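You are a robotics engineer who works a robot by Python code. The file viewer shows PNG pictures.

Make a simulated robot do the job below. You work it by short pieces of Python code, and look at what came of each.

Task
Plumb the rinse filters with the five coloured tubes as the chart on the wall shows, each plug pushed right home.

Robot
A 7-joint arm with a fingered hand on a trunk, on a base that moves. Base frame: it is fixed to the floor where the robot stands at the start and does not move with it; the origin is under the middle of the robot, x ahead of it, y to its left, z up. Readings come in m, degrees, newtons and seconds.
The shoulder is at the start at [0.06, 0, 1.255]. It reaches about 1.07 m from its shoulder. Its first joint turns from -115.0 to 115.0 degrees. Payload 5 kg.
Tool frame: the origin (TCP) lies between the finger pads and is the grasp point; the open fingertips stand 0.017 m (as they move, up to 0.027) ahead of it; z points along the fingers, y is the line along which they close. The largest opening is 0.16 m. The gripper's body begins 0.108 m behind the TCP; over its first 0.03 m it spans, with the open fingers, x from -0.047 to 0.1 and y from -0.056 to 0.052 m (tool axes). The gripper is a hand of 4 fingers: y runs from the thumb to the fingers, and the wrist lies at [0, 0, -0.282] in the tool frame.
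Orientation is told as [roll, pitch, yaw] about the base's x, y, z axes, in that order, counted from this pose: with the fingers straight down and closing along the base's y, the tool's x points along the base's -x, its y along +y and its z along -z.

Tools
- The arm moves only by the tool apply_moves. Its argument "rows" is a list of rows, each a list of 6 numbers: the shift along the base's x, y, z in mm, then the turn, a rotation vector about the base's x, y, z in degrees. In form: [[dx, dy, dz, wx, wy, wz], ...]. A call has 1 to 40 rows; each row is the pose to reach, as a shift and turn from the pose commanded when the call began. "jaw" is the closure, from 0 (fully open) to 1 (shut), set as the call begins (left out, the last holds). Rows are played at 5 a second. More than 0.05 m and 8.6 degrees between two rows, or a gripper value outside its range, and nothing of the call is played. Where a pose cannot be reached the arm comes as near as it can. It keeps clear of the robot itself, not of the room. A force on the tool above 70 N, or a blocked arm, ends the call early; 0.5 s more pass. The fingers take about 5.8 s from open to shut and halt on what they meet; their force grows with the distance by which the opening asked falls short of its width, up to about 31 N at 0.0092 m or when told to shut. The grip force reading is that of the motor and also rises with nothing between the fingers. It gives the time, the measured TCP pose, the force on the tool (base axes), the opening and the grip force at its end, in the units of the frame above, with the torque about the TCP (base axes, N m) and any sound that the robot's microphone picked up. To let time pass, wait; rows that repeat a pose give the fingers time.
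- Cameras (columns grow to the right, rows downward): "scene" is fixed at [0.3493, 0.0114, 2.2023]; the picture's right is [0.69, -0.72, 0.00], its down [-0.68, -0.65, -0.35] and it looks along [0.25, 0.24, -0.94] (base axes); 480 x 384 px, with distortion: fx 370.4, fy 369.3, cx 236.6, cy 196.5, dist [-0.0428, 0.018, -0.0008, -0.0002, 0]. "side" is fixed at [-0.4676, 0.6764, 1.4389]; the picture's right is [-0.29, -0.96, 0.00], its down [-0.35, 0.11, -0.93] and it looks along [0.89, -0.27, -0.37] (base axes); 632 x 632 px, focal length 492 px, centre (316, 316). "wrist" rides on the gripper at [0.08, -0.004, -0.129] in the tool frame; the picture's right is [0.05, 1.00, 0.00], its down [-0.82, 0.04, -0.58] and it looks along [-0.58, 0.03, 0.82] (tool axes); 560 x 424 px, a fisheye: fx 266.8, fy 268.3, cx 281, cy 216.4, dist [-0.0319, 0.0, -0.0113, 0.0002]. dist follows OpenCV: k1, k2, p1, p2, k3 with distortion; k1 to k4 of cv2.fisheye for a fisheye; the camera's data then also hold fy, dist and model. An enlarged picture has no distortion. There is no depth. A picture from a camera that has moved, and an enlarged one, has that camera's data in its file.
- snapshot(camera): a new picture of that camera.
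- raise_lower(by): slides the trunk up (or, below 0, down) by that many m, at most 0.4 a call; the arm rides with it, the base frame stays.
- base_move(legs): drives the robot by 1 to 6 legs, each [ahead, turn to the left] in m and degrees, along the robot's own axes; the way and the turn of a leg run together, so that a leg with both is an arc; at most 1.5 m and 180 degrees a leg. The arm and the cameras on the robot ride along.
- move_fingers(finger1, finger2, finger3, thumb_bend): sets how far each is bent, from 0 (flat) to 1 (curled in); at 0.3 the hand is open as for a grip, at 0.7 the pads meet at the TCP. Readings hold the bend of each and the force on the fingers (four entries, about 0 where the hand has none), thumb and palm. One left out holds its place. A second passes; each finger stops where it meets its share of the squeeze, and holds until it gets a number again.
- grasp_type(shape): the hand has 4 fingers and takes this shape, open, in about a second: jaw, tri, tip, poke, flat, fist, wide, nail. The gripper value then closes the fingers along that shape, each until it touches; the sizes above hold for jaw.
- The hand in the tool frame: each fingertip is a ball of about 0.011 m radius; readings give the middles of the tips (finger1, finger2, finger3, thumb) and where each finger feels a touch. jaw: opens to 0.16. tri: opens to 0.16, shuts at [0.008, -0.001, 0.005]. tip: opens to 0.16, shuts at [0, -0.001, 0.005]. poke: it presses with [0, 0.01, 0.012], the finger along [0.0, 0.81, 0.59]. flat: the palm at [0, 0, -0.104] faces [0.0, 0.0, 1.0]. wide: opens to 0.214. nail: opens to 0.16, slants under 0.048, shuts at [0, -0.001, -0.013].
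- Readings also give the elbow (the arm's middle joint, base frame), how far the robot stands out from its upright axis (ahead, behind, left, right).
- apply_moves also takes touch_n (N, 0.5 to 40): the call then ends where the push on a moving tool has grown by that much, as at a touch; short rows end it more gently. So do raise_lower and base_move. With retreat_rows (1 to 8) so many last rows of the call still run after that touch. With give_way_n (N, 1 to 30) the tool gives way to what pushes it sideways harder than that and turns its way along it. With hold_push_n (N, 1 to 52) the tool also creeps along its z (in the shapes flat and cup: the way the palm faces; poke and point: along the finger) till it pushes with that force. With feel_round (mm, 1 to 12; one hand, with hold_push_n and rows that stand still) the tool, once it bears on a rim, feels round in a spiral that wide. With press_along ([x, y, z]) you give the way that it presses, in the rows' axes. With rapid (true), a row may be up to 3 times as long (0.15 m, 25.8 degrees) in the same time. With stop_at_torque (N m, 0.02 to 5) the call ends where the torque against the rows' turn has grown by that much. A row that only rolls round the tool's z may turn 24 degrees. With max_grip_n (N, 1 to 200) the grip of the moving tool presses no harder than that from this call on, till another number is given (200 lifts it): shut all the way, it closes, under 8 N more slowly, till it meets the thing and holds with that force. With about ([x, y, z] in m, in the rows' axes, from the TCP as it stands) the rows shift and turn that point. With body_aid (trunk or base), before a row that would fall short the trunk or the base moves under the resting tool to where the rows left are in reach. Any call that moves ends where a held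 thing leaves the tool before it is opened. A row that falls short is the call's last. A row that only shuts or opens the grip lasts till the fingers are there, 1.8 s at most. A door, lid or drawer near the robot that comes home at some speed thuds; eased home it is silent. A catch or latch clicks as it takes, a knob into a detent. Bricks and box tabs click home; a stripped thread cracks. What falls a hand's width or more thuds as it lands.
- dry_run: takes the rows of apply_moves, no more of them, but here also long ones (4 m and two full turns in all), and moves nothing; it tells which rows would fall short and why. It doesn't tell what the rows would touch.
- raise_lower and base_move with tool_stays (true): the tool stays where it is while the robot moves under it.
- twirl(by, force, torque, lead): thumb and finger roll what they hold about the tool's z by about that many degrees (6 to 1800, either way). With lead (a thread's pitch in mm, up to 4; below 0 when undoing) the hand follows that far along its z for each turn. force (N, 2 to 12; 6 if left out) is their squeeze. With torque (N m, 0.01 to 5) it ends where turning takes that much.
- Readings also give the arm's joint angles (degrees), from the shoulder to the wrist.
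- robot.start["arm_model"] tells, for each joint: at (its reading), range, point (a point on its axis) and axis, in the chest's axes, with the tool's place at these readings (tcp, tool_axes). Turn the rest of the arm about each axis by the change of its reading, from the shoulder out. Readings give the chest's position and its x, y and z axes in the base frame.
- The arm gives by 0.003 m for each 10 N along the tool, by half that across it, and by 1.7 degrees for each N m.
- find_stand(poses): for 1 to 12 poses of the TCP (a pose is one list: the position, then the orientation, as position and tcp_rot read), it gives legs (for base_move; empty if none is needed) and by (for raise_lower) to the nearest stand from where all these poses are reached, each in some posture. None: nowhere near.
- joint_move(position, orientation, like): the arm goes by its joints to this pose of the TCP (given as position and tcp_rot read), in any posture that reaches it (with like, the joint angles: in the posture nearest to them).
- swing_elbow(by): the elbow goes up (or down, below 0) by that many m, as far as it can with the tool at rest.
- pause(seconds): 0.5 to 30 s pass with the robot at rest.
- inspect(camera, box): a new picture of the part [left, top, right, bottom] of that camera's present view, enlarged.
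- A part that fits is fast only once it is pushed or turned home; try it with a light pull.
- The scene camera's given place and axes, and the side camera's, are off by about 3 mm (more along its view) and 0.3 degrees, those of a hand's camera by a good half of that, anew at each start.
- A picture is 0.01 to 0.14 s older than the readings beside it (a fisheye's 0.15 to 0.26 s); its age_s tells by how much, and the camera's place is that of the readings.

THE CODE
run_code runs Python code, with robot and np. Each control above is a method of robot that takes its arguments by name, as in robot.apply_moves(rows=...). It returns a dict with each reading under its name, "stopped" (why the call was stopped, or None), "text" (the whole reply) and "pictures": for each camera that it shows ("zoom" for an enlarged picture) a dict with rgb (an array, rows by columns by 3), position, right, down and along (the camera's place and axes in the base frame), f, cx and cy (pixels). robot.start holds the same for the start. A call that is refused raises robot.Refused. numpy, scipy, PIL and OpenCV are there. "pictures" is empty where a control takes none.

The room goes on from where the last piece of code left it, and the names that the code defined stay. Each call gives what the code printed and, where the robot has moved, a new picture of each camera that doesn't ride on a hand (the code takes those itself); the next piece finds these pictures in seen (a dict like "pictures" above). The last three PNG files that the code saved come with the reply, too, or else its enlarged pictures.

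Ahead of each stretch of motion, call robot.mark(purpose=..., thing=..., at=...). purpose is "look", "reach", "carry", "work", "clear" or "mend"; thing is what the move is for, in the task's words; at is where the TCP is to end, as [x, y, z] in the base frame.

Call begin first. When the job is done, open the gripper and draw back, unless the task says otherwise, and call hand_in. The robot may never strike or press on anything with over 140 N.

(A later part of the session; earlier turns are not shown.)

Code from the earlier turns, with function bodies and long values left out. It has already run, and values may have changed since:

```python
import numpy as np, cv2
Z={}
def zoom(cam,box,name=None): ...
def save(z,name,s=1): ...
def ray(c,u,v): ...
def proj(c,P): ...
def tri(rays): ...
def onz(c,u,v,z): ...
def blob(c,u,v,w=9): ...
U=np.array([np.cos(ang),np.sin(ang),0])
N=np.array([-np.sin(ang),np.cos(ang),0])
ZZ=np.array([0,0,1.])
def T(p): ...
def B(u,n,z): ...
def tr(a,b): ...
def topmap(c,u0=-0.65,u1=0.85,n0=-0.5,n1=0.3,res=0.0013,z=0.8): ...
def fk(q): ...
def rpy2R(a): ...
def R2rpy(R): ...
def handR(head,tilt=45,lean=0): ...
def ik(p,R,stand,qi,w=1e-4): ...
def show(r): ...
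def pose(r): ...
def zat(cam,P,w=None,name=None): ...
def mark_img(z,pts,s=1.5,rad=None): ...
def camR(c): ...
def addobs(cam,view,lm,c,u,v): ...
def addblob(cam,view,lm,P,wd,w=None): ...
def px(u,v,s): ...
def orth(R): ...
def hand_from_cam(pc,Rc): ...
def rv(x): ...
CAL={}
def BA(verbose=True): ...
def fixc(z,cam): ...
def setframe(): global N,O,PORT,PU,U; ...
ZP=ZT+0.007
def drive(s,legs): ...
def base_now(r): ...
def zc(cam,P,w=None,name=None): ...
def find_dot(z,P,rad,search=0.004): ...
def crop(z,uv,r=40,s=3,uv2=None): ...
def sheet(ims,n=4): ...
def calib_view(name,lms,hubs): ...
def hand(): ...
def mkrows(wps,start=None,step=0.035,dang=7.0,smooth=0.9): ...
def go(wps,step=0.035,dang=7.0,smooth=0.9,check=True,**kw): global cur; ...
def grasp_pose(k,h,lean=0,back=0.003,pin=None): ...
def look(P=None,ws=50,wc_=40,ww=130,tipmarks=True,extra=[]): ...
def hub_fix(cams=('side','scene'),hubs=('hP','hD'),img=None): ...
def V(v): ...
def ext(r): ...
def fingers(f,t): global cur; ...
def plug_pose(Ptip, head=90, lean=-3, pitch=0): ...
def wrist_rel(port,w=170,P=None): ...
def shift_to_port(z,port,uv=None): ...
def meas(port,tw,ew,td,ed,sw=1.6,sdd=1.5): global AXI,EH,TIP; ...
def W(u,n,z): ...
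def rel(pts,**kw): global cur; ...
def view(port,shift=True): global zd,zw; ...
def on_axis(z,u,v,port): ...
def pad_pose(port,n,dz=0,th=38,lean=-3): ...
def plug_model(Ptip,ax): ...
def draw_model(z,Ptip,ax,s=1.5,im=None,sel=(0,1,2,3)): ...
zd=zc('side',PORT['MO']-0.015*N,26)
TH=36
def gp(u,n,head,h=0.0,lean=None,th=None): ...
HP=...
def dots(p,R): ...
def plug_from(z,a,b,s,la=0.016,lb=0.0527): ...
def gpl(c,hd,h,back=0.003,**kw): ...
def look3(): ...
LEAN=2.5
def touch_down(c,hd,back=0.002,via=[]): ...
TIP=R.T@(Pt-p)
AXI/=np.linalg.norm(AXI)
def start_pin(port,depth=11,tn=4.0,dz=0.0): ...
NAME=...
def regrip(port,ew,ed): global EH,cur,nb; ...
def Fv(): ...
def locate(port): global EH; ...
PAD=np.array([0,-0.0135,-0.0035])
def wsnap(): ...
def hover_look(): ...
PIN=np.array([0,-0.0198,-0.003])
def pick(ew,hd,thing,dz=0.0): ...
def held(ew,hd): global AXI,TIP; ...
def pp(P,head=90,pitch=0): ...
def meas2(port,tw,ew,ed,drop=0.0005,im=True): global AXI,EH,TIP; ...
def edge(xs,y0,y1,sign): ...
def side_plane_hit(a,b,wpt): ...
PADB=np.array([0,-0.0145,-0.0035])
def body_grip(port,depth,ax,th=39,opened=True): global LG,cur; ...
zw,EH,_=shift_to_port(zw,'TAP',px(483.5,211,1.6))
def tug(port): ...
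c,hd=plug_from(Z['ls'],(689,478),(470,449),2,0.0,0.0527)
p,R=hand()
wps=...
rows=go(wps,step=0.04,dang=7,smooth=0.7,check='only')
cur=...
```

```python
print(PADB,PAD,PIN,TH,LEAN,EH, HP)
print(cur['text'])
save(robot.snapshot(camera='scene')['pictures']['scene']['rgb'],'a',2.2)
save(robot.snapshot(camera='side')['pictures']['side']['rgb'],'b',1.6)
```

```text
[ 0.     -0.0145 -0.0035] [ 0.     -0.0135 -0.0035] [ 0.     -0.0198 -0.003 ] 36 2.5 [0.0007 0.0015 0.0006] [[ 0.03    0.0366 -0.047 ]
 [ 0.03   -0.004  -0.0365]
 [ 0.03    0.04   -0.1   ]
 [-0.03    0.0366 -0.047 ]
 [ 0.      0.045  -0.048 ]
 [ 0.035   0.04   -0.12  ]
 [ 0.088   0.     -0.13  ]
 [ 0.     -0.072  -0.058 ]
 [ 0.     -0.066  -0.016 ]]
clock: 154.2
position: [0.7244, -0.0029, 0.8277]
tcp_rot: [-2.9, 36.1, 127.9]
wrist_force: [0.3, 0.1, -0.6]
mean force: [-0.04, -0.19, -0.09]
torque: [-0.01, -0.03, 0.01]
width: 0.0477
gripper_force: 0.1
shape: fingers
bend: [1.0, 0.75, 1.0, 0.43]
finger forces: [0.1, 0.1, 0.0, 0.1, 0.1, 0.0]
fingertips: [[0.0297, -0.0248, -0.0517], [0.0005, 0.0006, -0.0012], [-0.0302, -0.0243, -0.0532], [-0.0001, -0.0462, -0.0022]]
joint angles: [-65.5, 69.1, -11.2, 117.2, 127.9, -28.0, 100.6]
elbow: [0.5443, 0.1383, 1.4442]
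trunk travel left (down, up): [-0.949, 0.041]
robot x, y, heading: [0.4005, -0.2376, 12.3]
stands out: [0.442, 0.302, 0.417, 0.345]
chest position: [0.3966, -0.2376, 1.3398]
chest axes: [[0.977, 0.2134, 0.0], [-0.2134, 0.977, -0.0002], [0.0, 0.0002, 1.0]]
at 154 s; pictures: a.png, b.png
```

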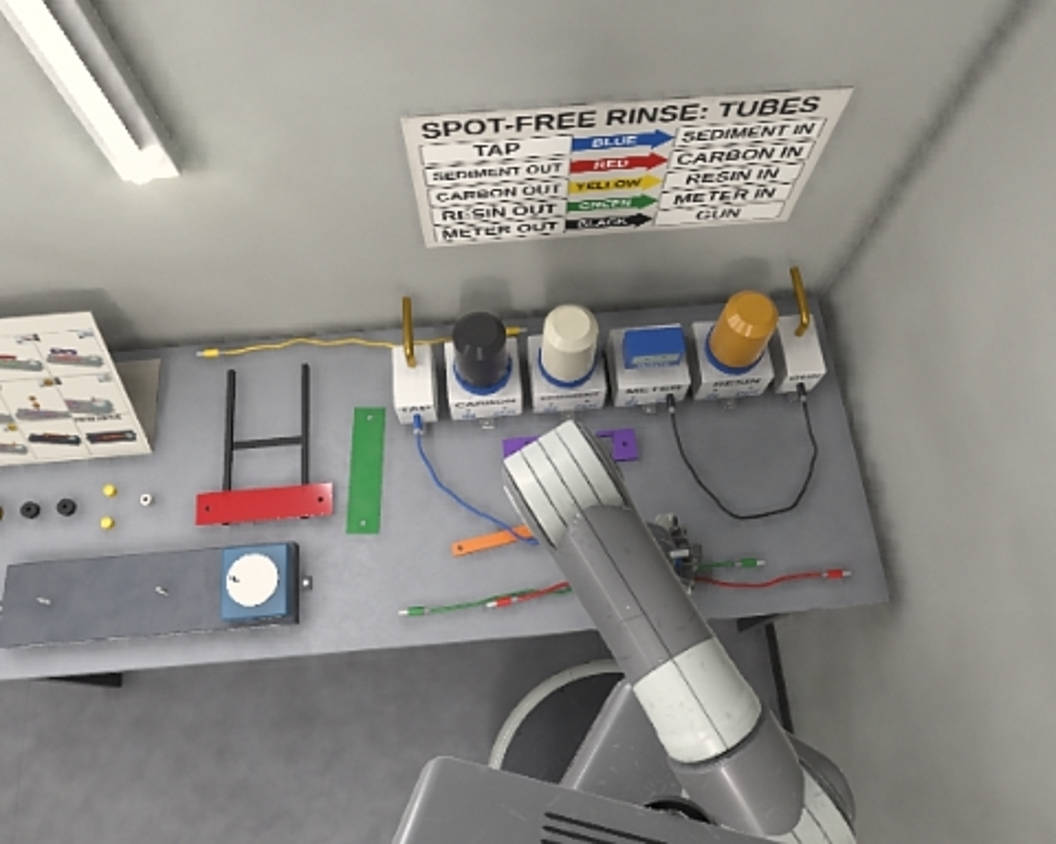

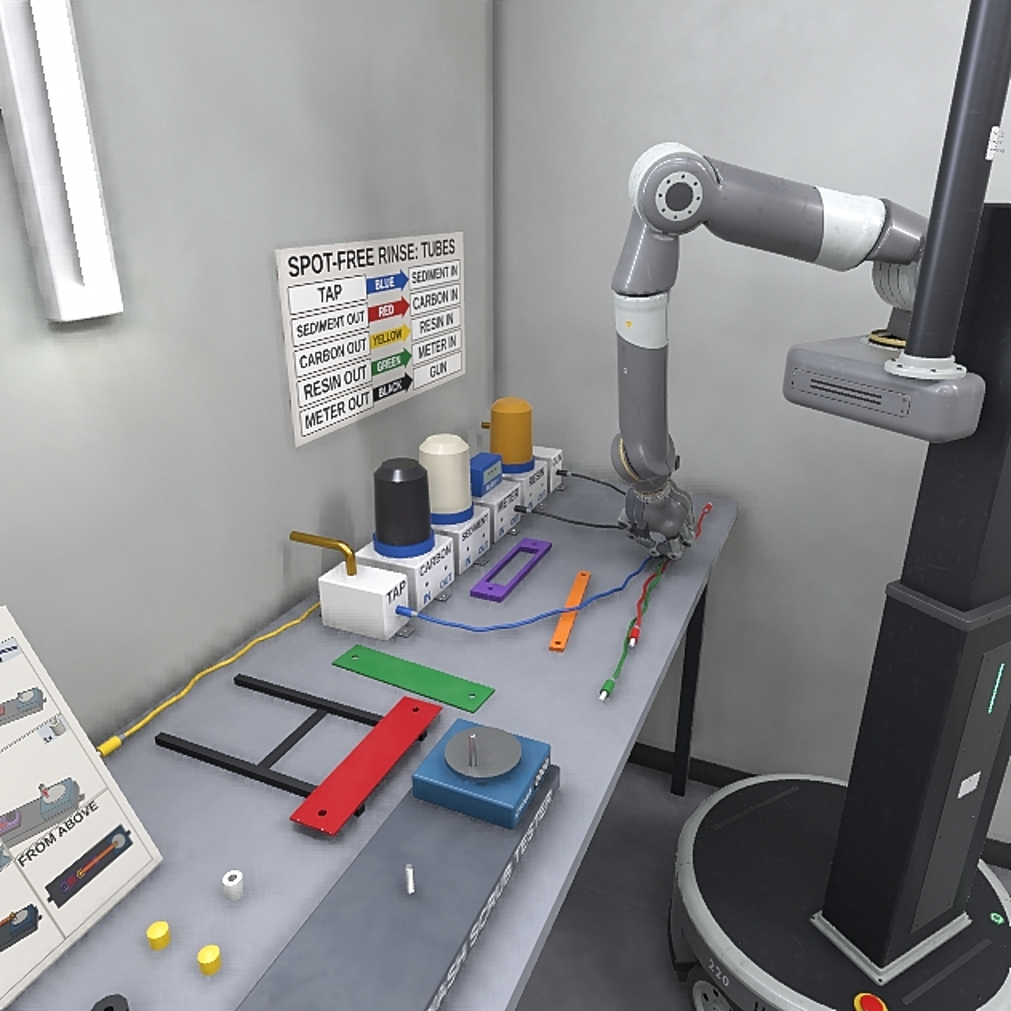

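```python
e=T(onz(Z['lw'],*px(482,608,1.6),ZP));a=np.radians(hd);cw=e+0.0235*np.array([np.cos(a),np.sin(a),0]);print(c,cw,hd)
lf=np.array([-np.sin(a),np.cos(a),0])
c2=cw+0.016*lf
robot.mark(purpose='reach',thing='blue tube plug',at=gpl(c2,-8,0)[0].tolist())
go([gpl(cw+0.003*lf,-9.5,0.0075),gpl(cw+0.012*lf,-9,0.0055),(*gpl(c2,-8.5,0.0005),1.3)],step=0.005,smooth=0.5,check=False,touch_n=7)
look3()
```

```text
[ 0.4391 -0.3021  0.8065] [ 0.4396 -0.3033  0.8065] -12.728170715972222
t 156.1 stopped None pos [ 0.4398 -0.3088  0.8116] rot [-3.5, 35.8, 128.5] F [0.1512 0.1309 0.2   ] q [-65.1, 71.4, -12.0, 114.8, 126.2, -26.8, 100.5]
   bend [1.0, 0.75, 1.0, 0.46] ff [0.1, 1.0, 0.1, 0.0, 0.0, 0.0] w 0.0451 tips [[0.0297, -0.0248, -0.0517], [0.0005, 0.0006, -0.0012], [-0.0302, -0.0243, -0.0532], [-0.0001, -0.0455, -0.0054]]
   ['touch: [-, [-0.006, -0.0061, 0.0092], -, -]', "joints allow a turn about the tool's z of: [100.0, -300.0]"]
at 156 s; pictures: scene, side, a.png, b.png, c.png
```

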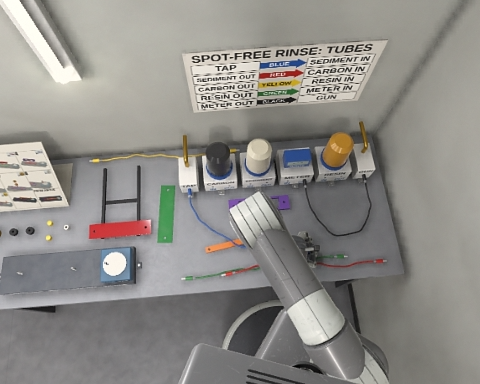

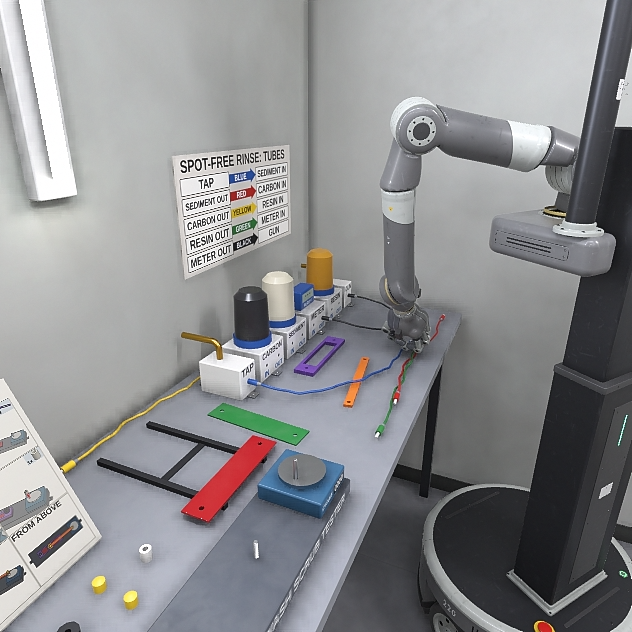

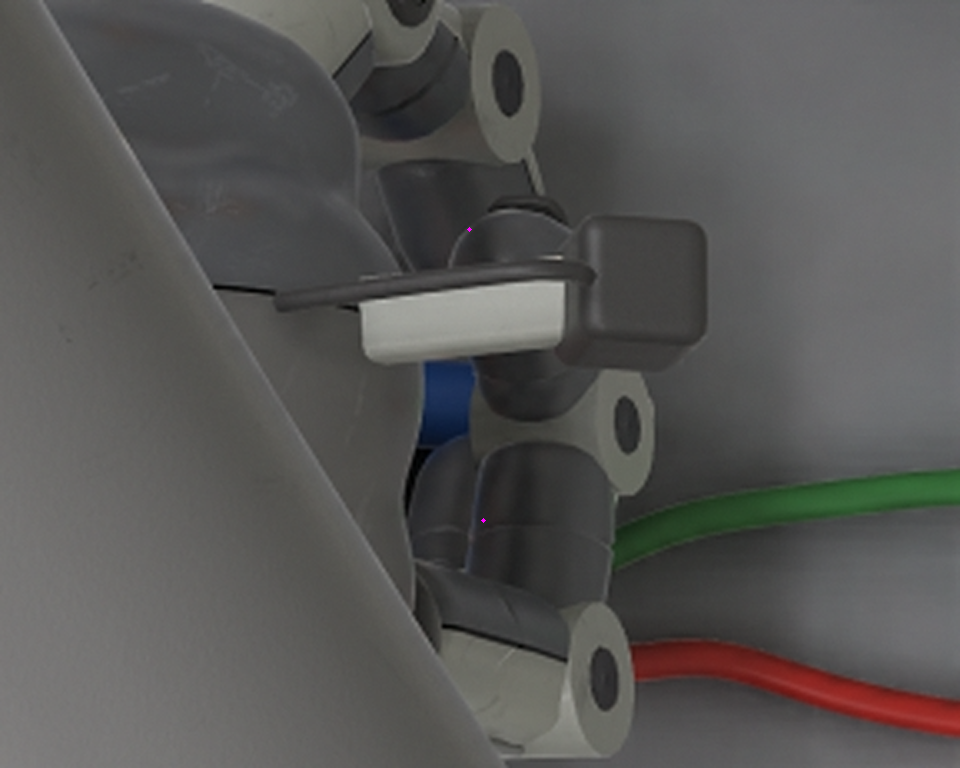

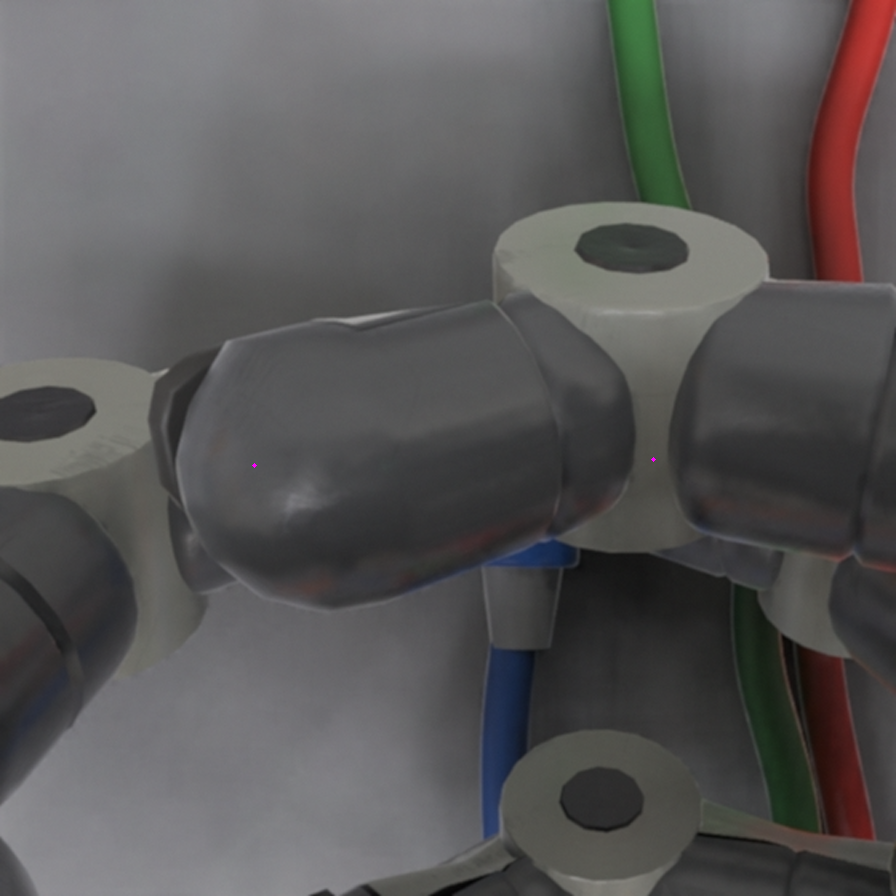

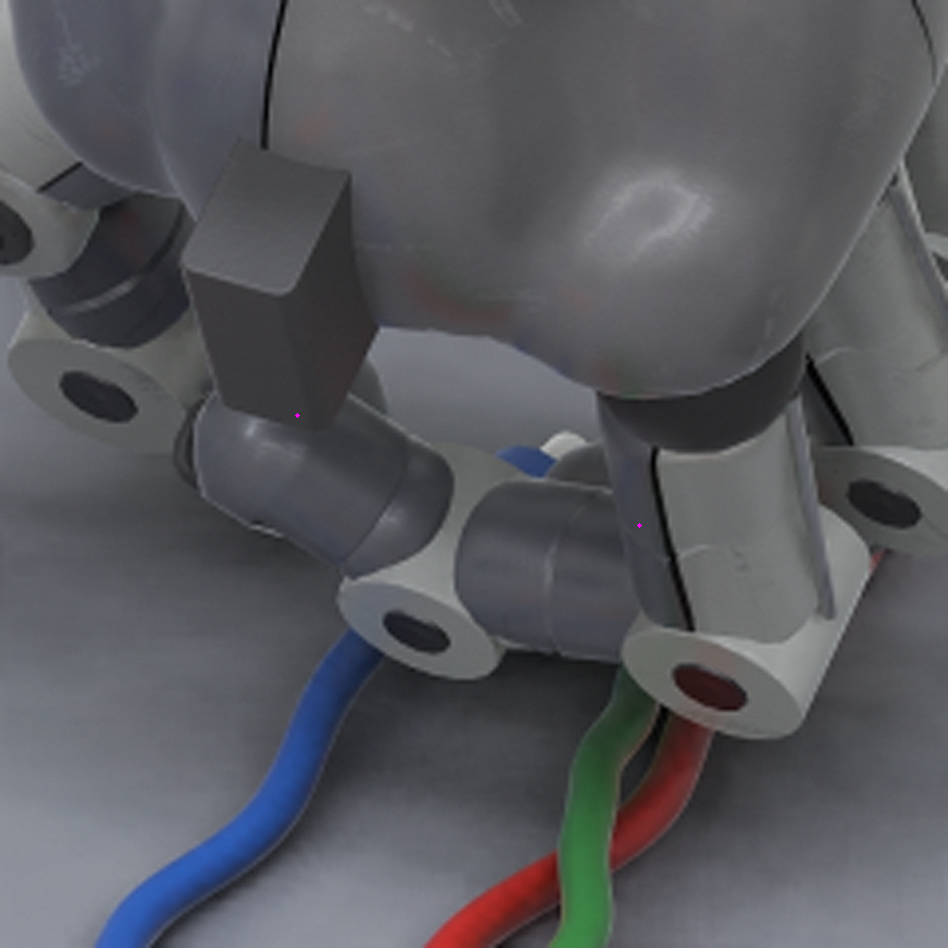

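```python
p,R=hand()
for uv in [(521,648),(527,567),(760,600),(665,200)]:
    P=onz(Z['lw'],*px(*uv,1.6),ZP);print(T(P),R.T@(P-p))
print(T(p+R@PIN), T(p+R@np.array([-0.006,-0.0061,0.0092])))
print(V(hub_fix(img='a')[0])*1e3)
```

```text
[ 0.4181 -0.2915  0.8065] [-0.0221 -0.0144 -0.0102]
[ 0.4279 -0.2933  0.8065] [-0.014  -0.0141 -0.0044]
[ 0.4208 -0.3213  0.8065] [-0.0155  0.0146 -0.0071]
[ 0.4711 -0.3151  0.8065] [0.0236 0.001  0.022 ]
[ 0.4407 -0.2898  0.8138] [ 0.441  -0.3031  0.7998]
[-0.3089  3.3366  1.4054]
at 156 s; pictures: a.png
```

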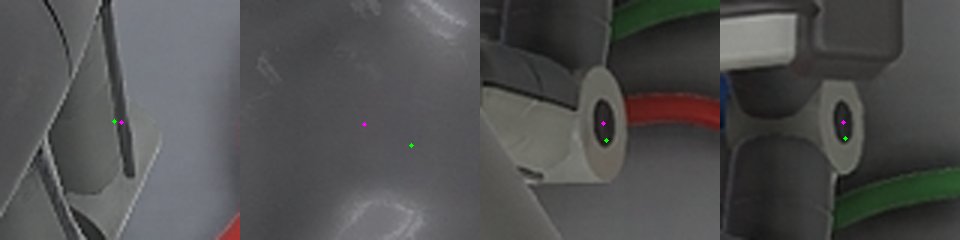

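```python
rel([(-1,1.2,-1.5),(-1.5,1.8,-2.8),(-1.5,1.8,-3.4)],touch_n=11)
if Fv()[2]<2.5:
    rel([(0,0,-(5.5-Fv()[2])*0.55)])
fingers(0.79,0.555)
look3()
```

```text
t 157.4 stopped stopped in row 3: the force on the tool changed by as much as was asked; the commanded pose now lies on the row's line, as far along as the tool got pos [ 0.4381 -0.306   0.8122] rot [-3.9, 36.0, 128.1] F [ 0.2821 -0.0202 -0.2   ] q [-65.5, 71.5, -12.0, 114.6, 126.7, -27.3, 101.0]
   bend [1.0, 0.75, 1.0, 0.45] ff [0.0, 0.3, 0.0, 0.0, 0.0, 0.0] w 0.0466 tips [[0.0297, -0.0248, -0.0517], [0.0005, 0.0006, -0.0012], [-0.0302, -0.0243, -0.0532], [0.0006, -0.0453, -0.0031]]
   ["stopped in row 3: the force on the tool changed by as much as was asked; the commanded pose now lies on the row's line, as far along as the tool got"]
t 158.2 stopped None pos [ 0.4396 -0.3077  0.8101] rot [-3.5, 35.7, 128.3] F [ 0.7201 -0.8315  5.8   ] q [-65.0, 71.5, -11.7, 114.5, 126.6, -27.1, 100.6]
   bend [1.0, 0.75, 1.0, 0.46] ff [0.0, 4.9, 0.0, 0.0, 0.7, 0.0] w 0.0452 tips [[0.0297, -0.0248, -0.0517], [0.0007, -0.001, -0.0017], [-0.0302, -0.0243, -0.0532], [0.0, -0.0455, -0.0045]]
   ['touch: [-, [-0.006, -0.0054, 0.0089], -, [-0.0087, -0.0421, 0.0103]]']
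t 159.5 stopped None pos [ 0.4366 -0.3073  0.811 ] rot [-3.5, 35.6, 128.3] F [0.2922 0.1208 3.7   ] q [-64.9, 71.5, -11.8, 114.4, 126.5, -27.0, 100.5]
   bend [1.0, 0.77, 1.0, 0.43] ff [0.1, 9.7, 0.1, 0.0, 10.9, 0.1] w 0.0406 tips [[0.0297, -0.0248, -0.0517], [0.0001, -0.0027, -0.0061], [-0.0302, -0.0243, -0.0532], [0.0, -0.0307, -0.0059]]
   ['mean force: [0.93, 0.65, 6.31]', 'touch: [-, [-0.0019, -0.0103, 0.002], -, [-0.0011, -0.0226, 0.0002]]']
   gf 10.2
at 160 s; pictures: scene, side, a.png, b.png, c.png
```

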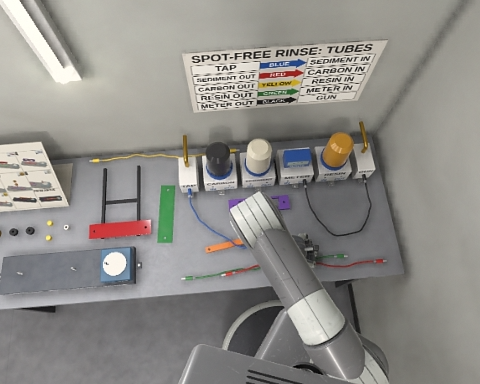

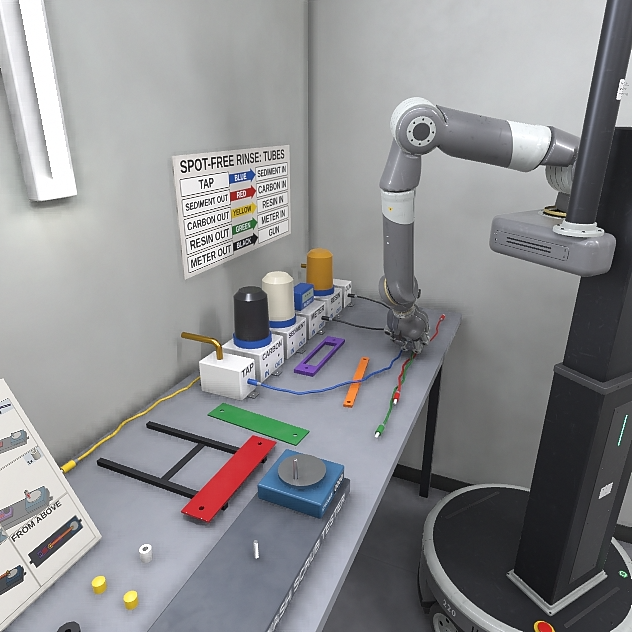

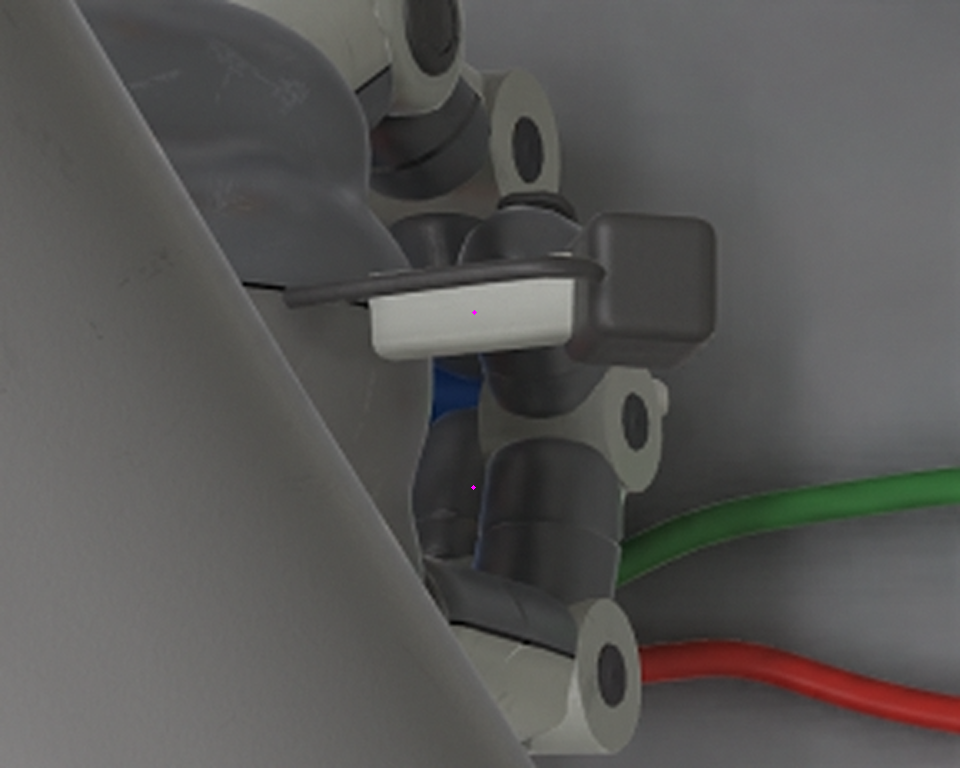

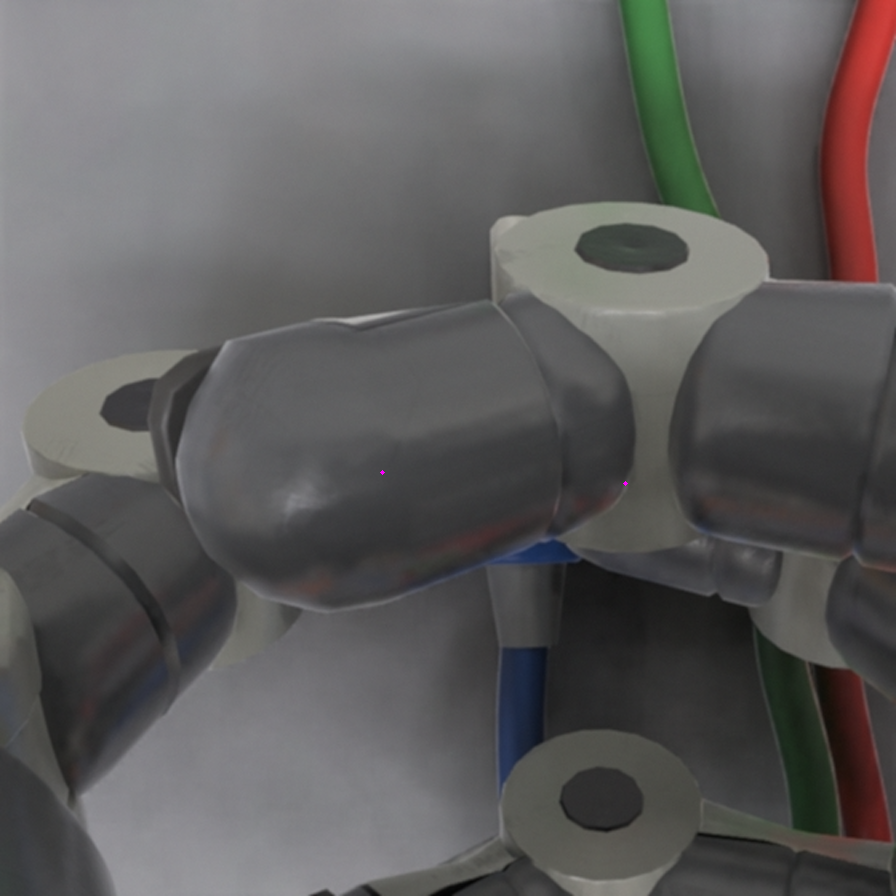

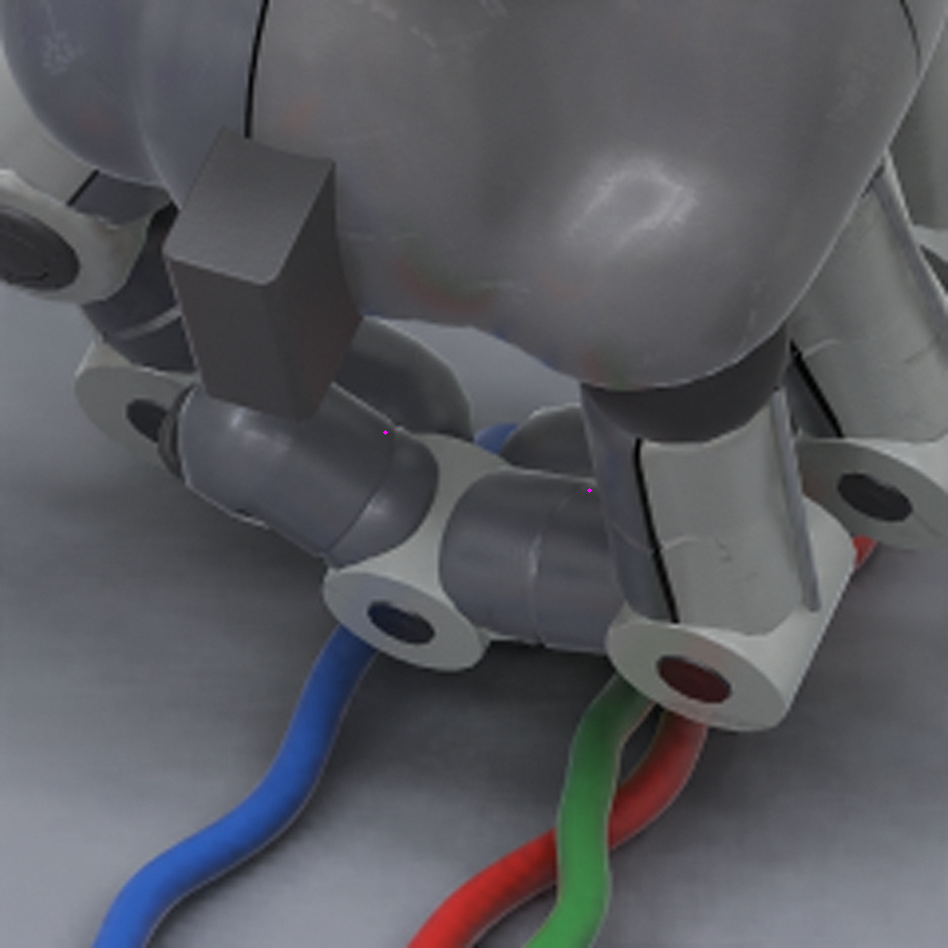

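```python
c,hd=plug_from(Z['lw'],(516,224),(527,645),1.6,0.0,0.0527)
held((527,645),hd)
p,R=hand()
k='SI'
wps=[(p+0.018*ZZ,R,3),pp(B(0.425,-0.235,0.875),25),pp(B(0.32,-0.125,0.88),65),pp(B(0.25,-0.055,0.85),88),(*pp(PORT[k]-0.013*N),1.6)]
rows=go(wps,step=0.032,dang=6.5,smooth=0.7,check='only')
```

```text
centre [ 0.4388 -0.2925  0.8065] head -4.931427872641337 len err -0.0011059833434308095
TIP [ 0.0216 -0.0172  0.02  ] AXI [ 0.8084 -0.0679  0.5846]
dry: 20 every row is in reach
fingertips at the last pose, as now bent (base frame): [[0.754, 0.333, 0.902], [0.77, 0.321, 0.846], [0.718, 0.299, 0.868], [0.75, 0.341, 0.848]]
at 160 s; pictures: scene, side
```

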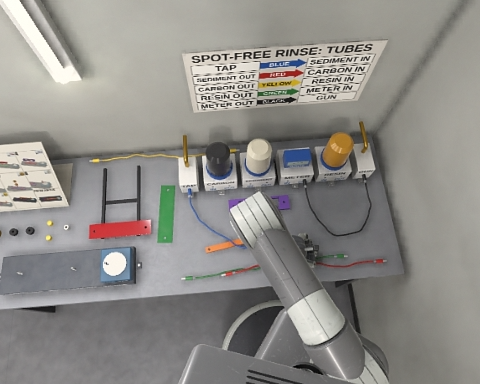

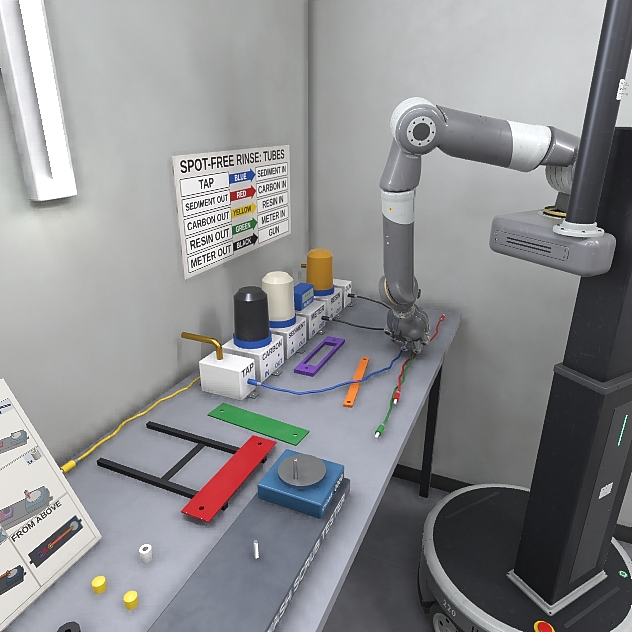

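```python
robot.mark(purpose='carry',thing='blue tube plug to SEDIMENT IN',at=wps[-1][0].tolist())
go(wps,step=0.032,dang=6.5,smooth=0.7,check=False)
view(k)
```

```text
t 164.1 stopped None pos [ 0.2592 -0.0442  0.8411] rot [-2.7, 35.5, -136.2] F [0.6398 0.025  0.7   ] q [-61.4, 68.4, -10.8, 103.7, 16.3, -28.9, 116.2]
   bend [1.0, 0.77, 1.0, 0.54] ff [0.0, 10.1, 0.0, 0.0, 9.5, 0.0] w 0.0401 tips [[0.0297, -0.0248, -0.0517], [0.0003, -0.0041, -0.0067], [-0.0302, -0.0243, -0.0532], [0.0003, -0.031, -0.0074]]
   ['touch: [-, [-0.0029, -0.0091, 0.0036], -, [-0.0021, -0.0225, -0.0016]]', "joints allow a turn about the tool's z of: [150.0, -180.0]"]
shift [-0.7213  0.4286  0.2192]
at 164 s; pictures: scene, side, a.png, b.png
```

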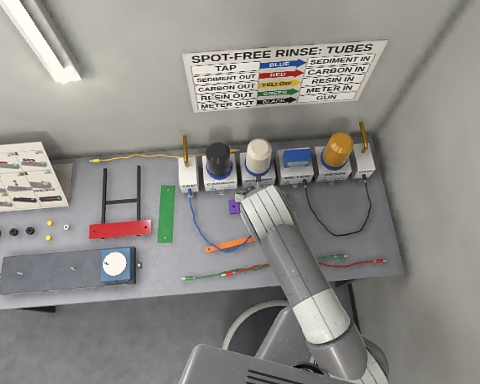

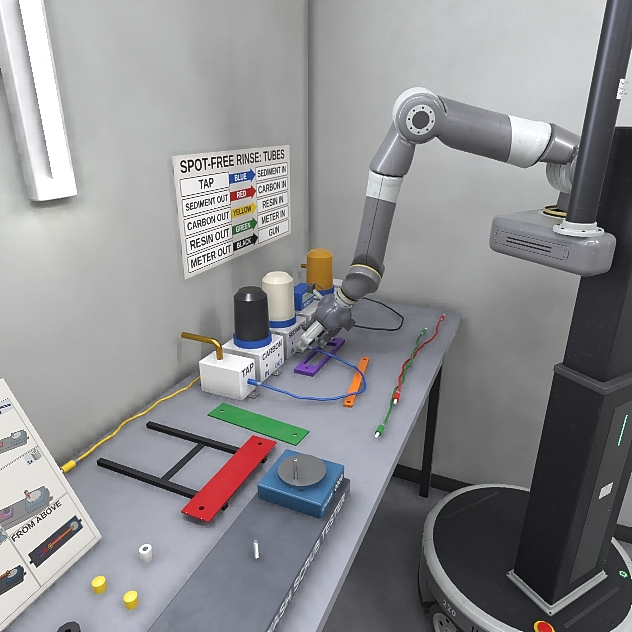

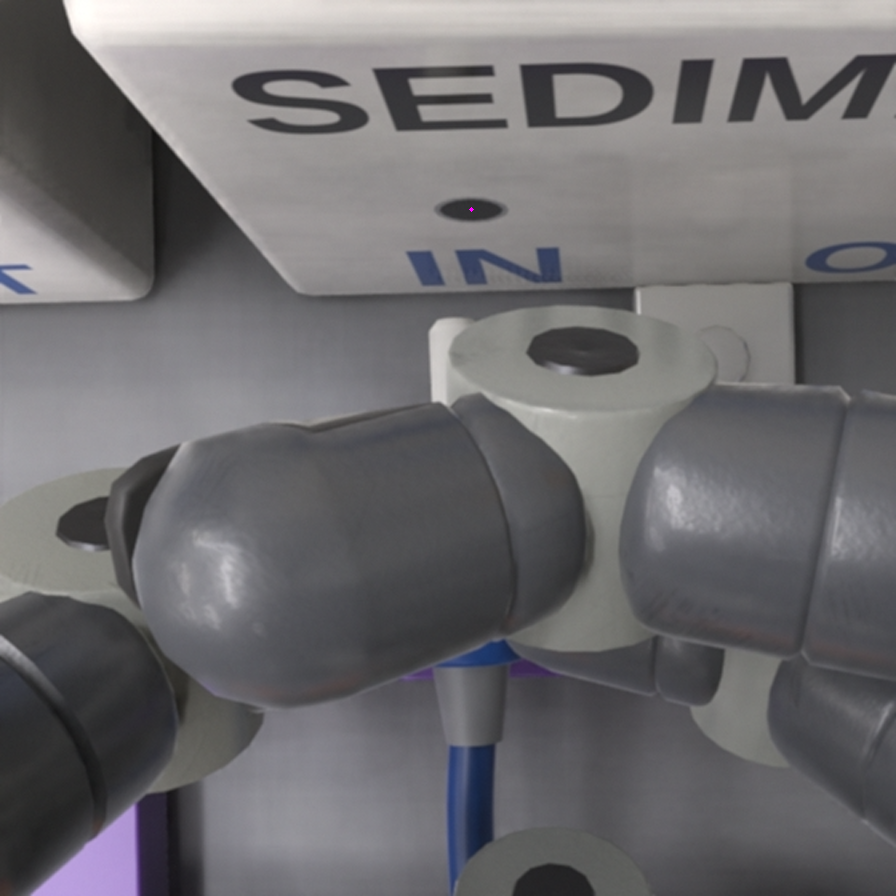

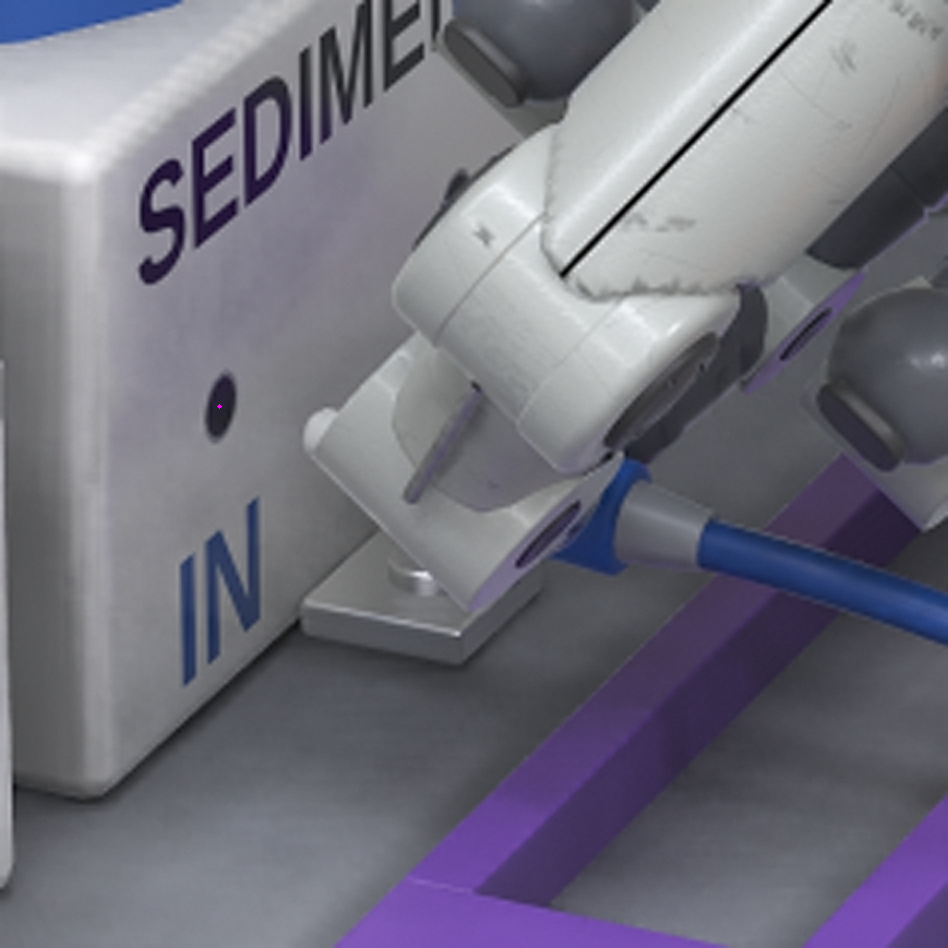

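```python
meas(k,(457,324),(472,742),(319,432),(708,545))
p,R=zw['H'];Pt=p+EH+R@TIP
save(draw_model(zd,Pt,R@AXI),'b');save(draw_model(zw,Pt,R@AXI,1.6),'a')
```

```text
tip-port mm [ -1.9946 -14.226    0.1772] len 0.05165253456529727 head 90.00926024910193 pitch 5.430068800270414 res 0.000110940663886345 0.00018478267243824146
TIP [ 0.0214 -0.0184  0.0179] AXI [ 0.8606 -0.0689  0.5045] theta 30.380806530689913
at 164 s; pictures: b.png, a.png
```

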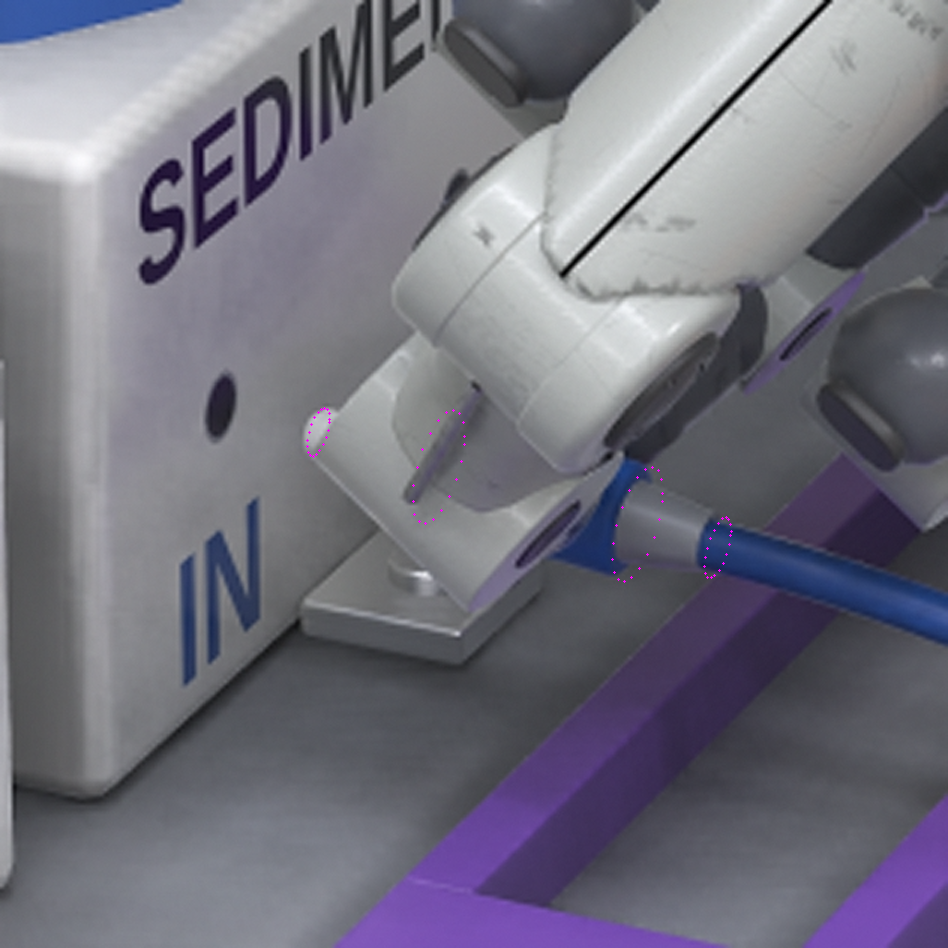

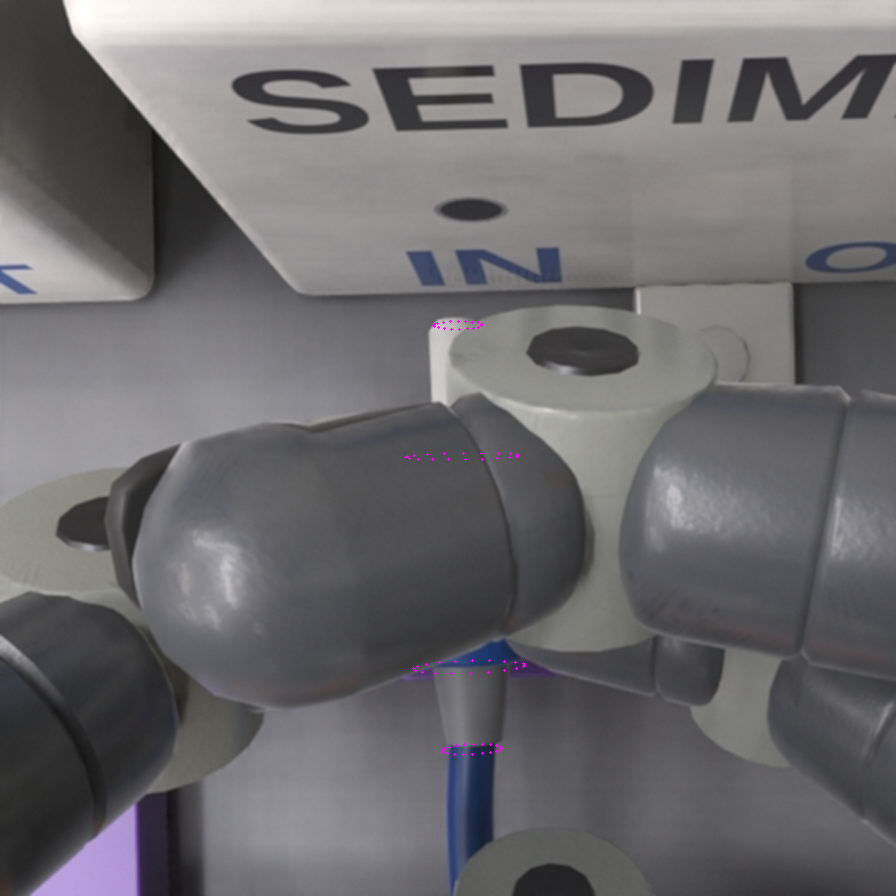

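```python
def start2(port,depth=8,tn=3.0,dpitch=0.0,dhead=0.0,dz=0.0,du=0.0):
    global cur
    p,R=zw['H'];t0=p+R@TIP;d=-V(t0+EH-PORT[port])*1e3;d[2]+=dz;d[0]+=du
    w=W(dpitch,0,dhead)
    pts=[(d[0]*0.6,(d[1]-3)*0.5,d[2]*0.6,0.6),(d[0],d[1]-3,d[2],1)]+[(d[0],d[1]+s,d[2],1) for s in np.linspace(0.3,depth,4)]
    rows=[]
    for a,b,c_,f in pts:
        Rn=rv(np.radians(w*f))@R;pn=t0+W(a,b,c_)/1e3-Rn@TIP
        rows.append(list(map(float,np.r_[(pn-p)*1e3,w*f])))
    robot.mark(purpose='work',thing='tube plug into '+NAME[port],at=(pn+N*(16-depth)/1e3).tolist())
    cur=robot.apply_moves(rows=rows,touch_n=tn);show(cur);ext(cur)
start2(k,depth=9,tn=3.5,dpitch=-3)
view(k,shift=False)
```

```text
t 165.9 stopped stopped in row 6: the force on the tool changed by as much as was asked; the commanded pose now lies on the row's line, as far along as the tool got pos [ 0.2603 -0.0247  0.8423] rot [-2.8, 32.7, -136.3] F [-1.3856 -0.5386  1.4   ] q [-59.0, 68.3, -10.0, 99.4, 12.4, -21.4, 113.9]
   bend [1.0, 0.77, 1.0, 0.54] ff [0.0, 10.2, 0.0, 0.0, 9.7, 0.0] w 0.0398 tips [[0.0297, -0.0248, -0.0517], [0.0003, -0.0041, -0.0067], [-0.0302, -0.0243, -0.0532], [0.0003, -0.031, -0.0074]]
   ['touch: [-, [-0.0025, -0.0102, 0.0035], -, [-0.0017, -0.0218, -0.0021]]', "stopped in row 6: the force on the tool changed by as much as was asked; the commanded pose now lies on the row's line, as far along as the tool got"]
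at 166 s; pictures: scene, side, a.png, b.png
```

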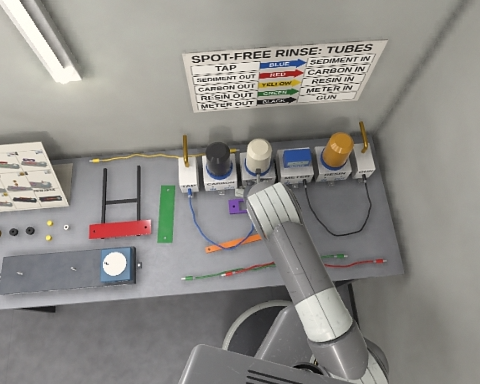

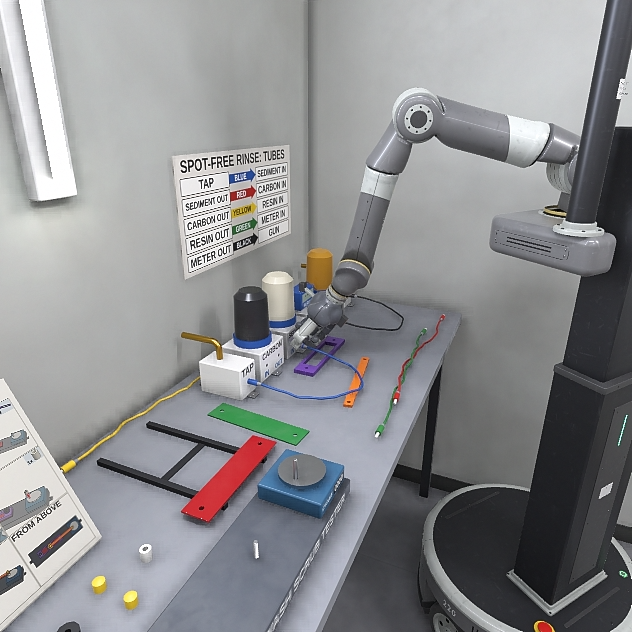

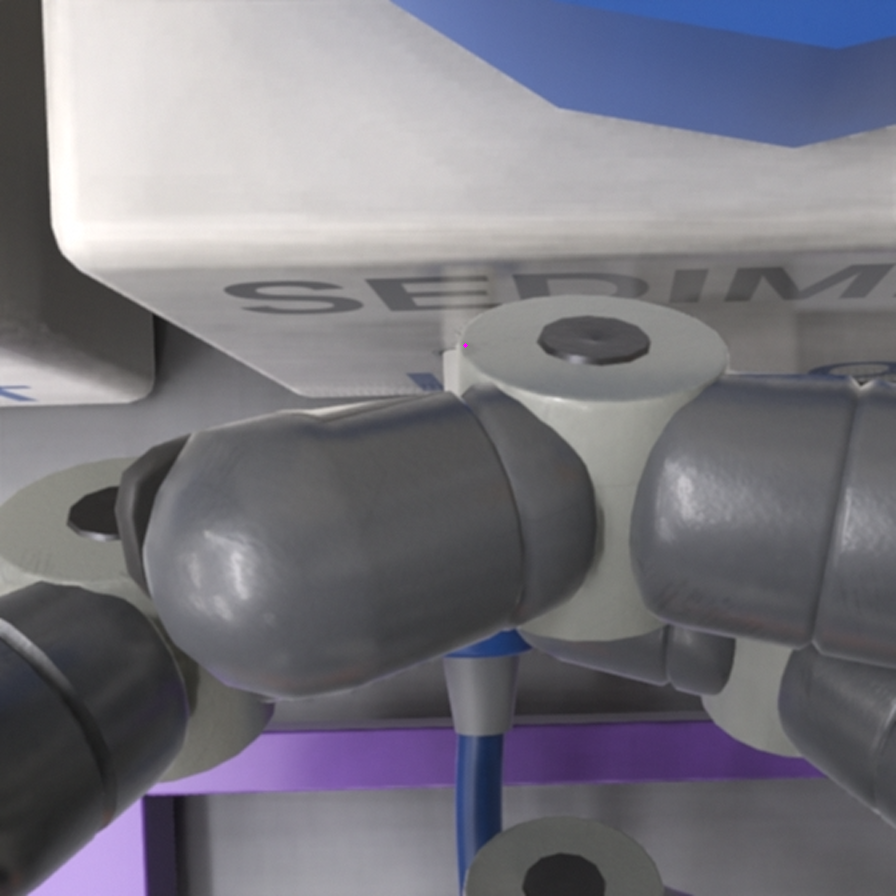

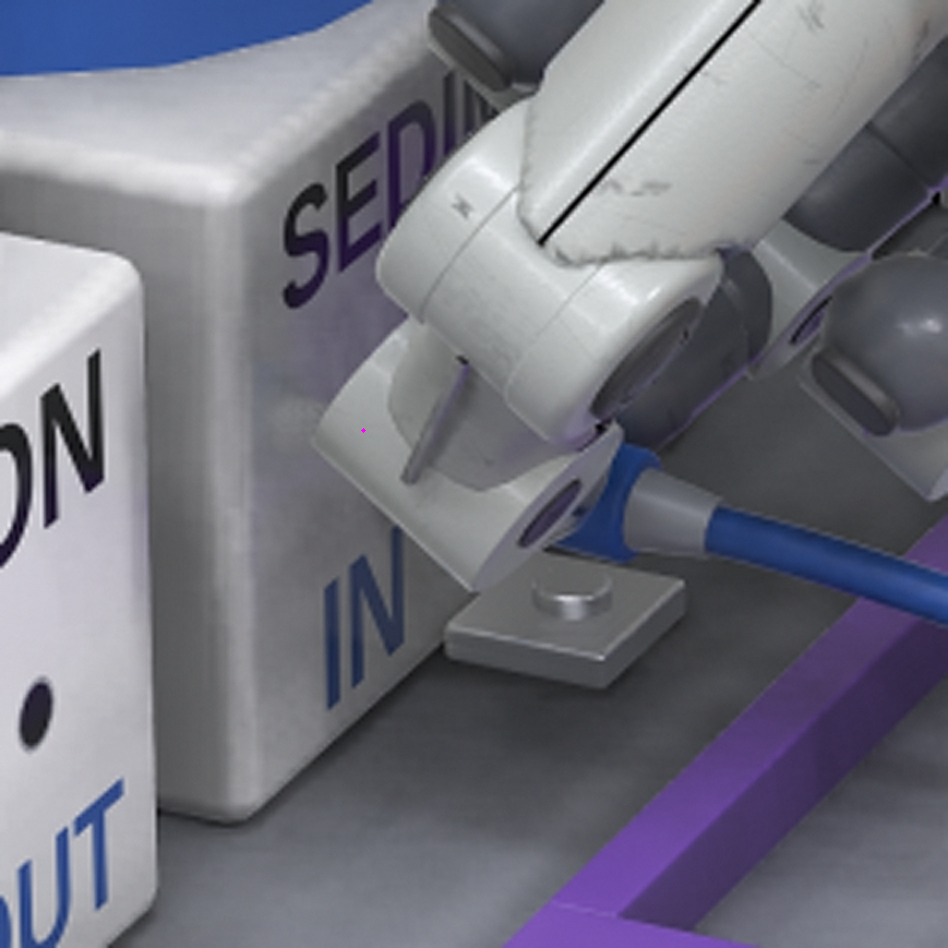

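```python
def tail(port,ew,ed):
    o,d=ray(zd,*px(*ed,1.5));t=((PORT[port]-o)@U)/(d@U);Pe=o+t*d
    v=V(Pe-PORT[port])*1e3;L=np.hypot(v[1],v[2])
    print('side only: depth',52.0-L,'sag',v[2],'pitch',np.degrees(np.arctan2(-v[2],-v[1])))
    z=dict(zw);p,R=zw['H'];z['position']=p+R@CAL['m'][0]+EH
    Q,e=tri([ray(z,*px(*ew,1.6)),(o,d)]);print('tri',V(Q-PORT[port])*1e3,e[0],'in hand',R.T@(Q-p-EH),'was',TIP-0.052*AXI)
    return Pe
tail(k,(480,732),(714,529))
print(robot.pause(seconds=0.5)['mean force'] if False else cur['torque'])
```

```text
side only: depth 5.290592453000379 sag -4.080201579877096 pitch 5.011338755047107
tri [ -0.916  -47.2951  -3.5076] 0.0003053200525616967 in hand [-0.0233 -0.0153 -0.0078] was [-0.0233 -0.0148 -0.0083]
[0.05, -0.01, 0.01]
at 166 s; pictures: none, as the robot has not moved
```

```python
rel([(0,1.5,1.4),(0,4,2.2),(0,6.5,2.3),(0,8.5,2.3)],touch_n=6)
view(k,shift=False)
```

```text
t 167.0 stopped None pos [ 0.2593 -0.0192  0.8447] rot [-2.6, 32.6, -136.0] F [ 0.6735 -4.4437  1.1   ] q [-58.7, 68.1, -9.9, 98.5, 11.8, -19.9, 113.1]
   bend [1.0, 0.78, 1.0, 0.54] ff [0.0, 9.6, 0.0, 0.0, 8.8, 0.0] w 0.0399 tips [[0.0297, -0.0248, -0.0517], [0.0003, -0.0041, -0.0067], [-0.0302, -0.0243, -0.0532], [-0.0003, -0.0299, -0.0071]]
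   ['touch: [-, [-0.0062, -0.011, 0.0032], -, [-0.0033, -0.0236, -0.0007]]']
at 167 s; pictures: scene, side, a.png, b.png
```

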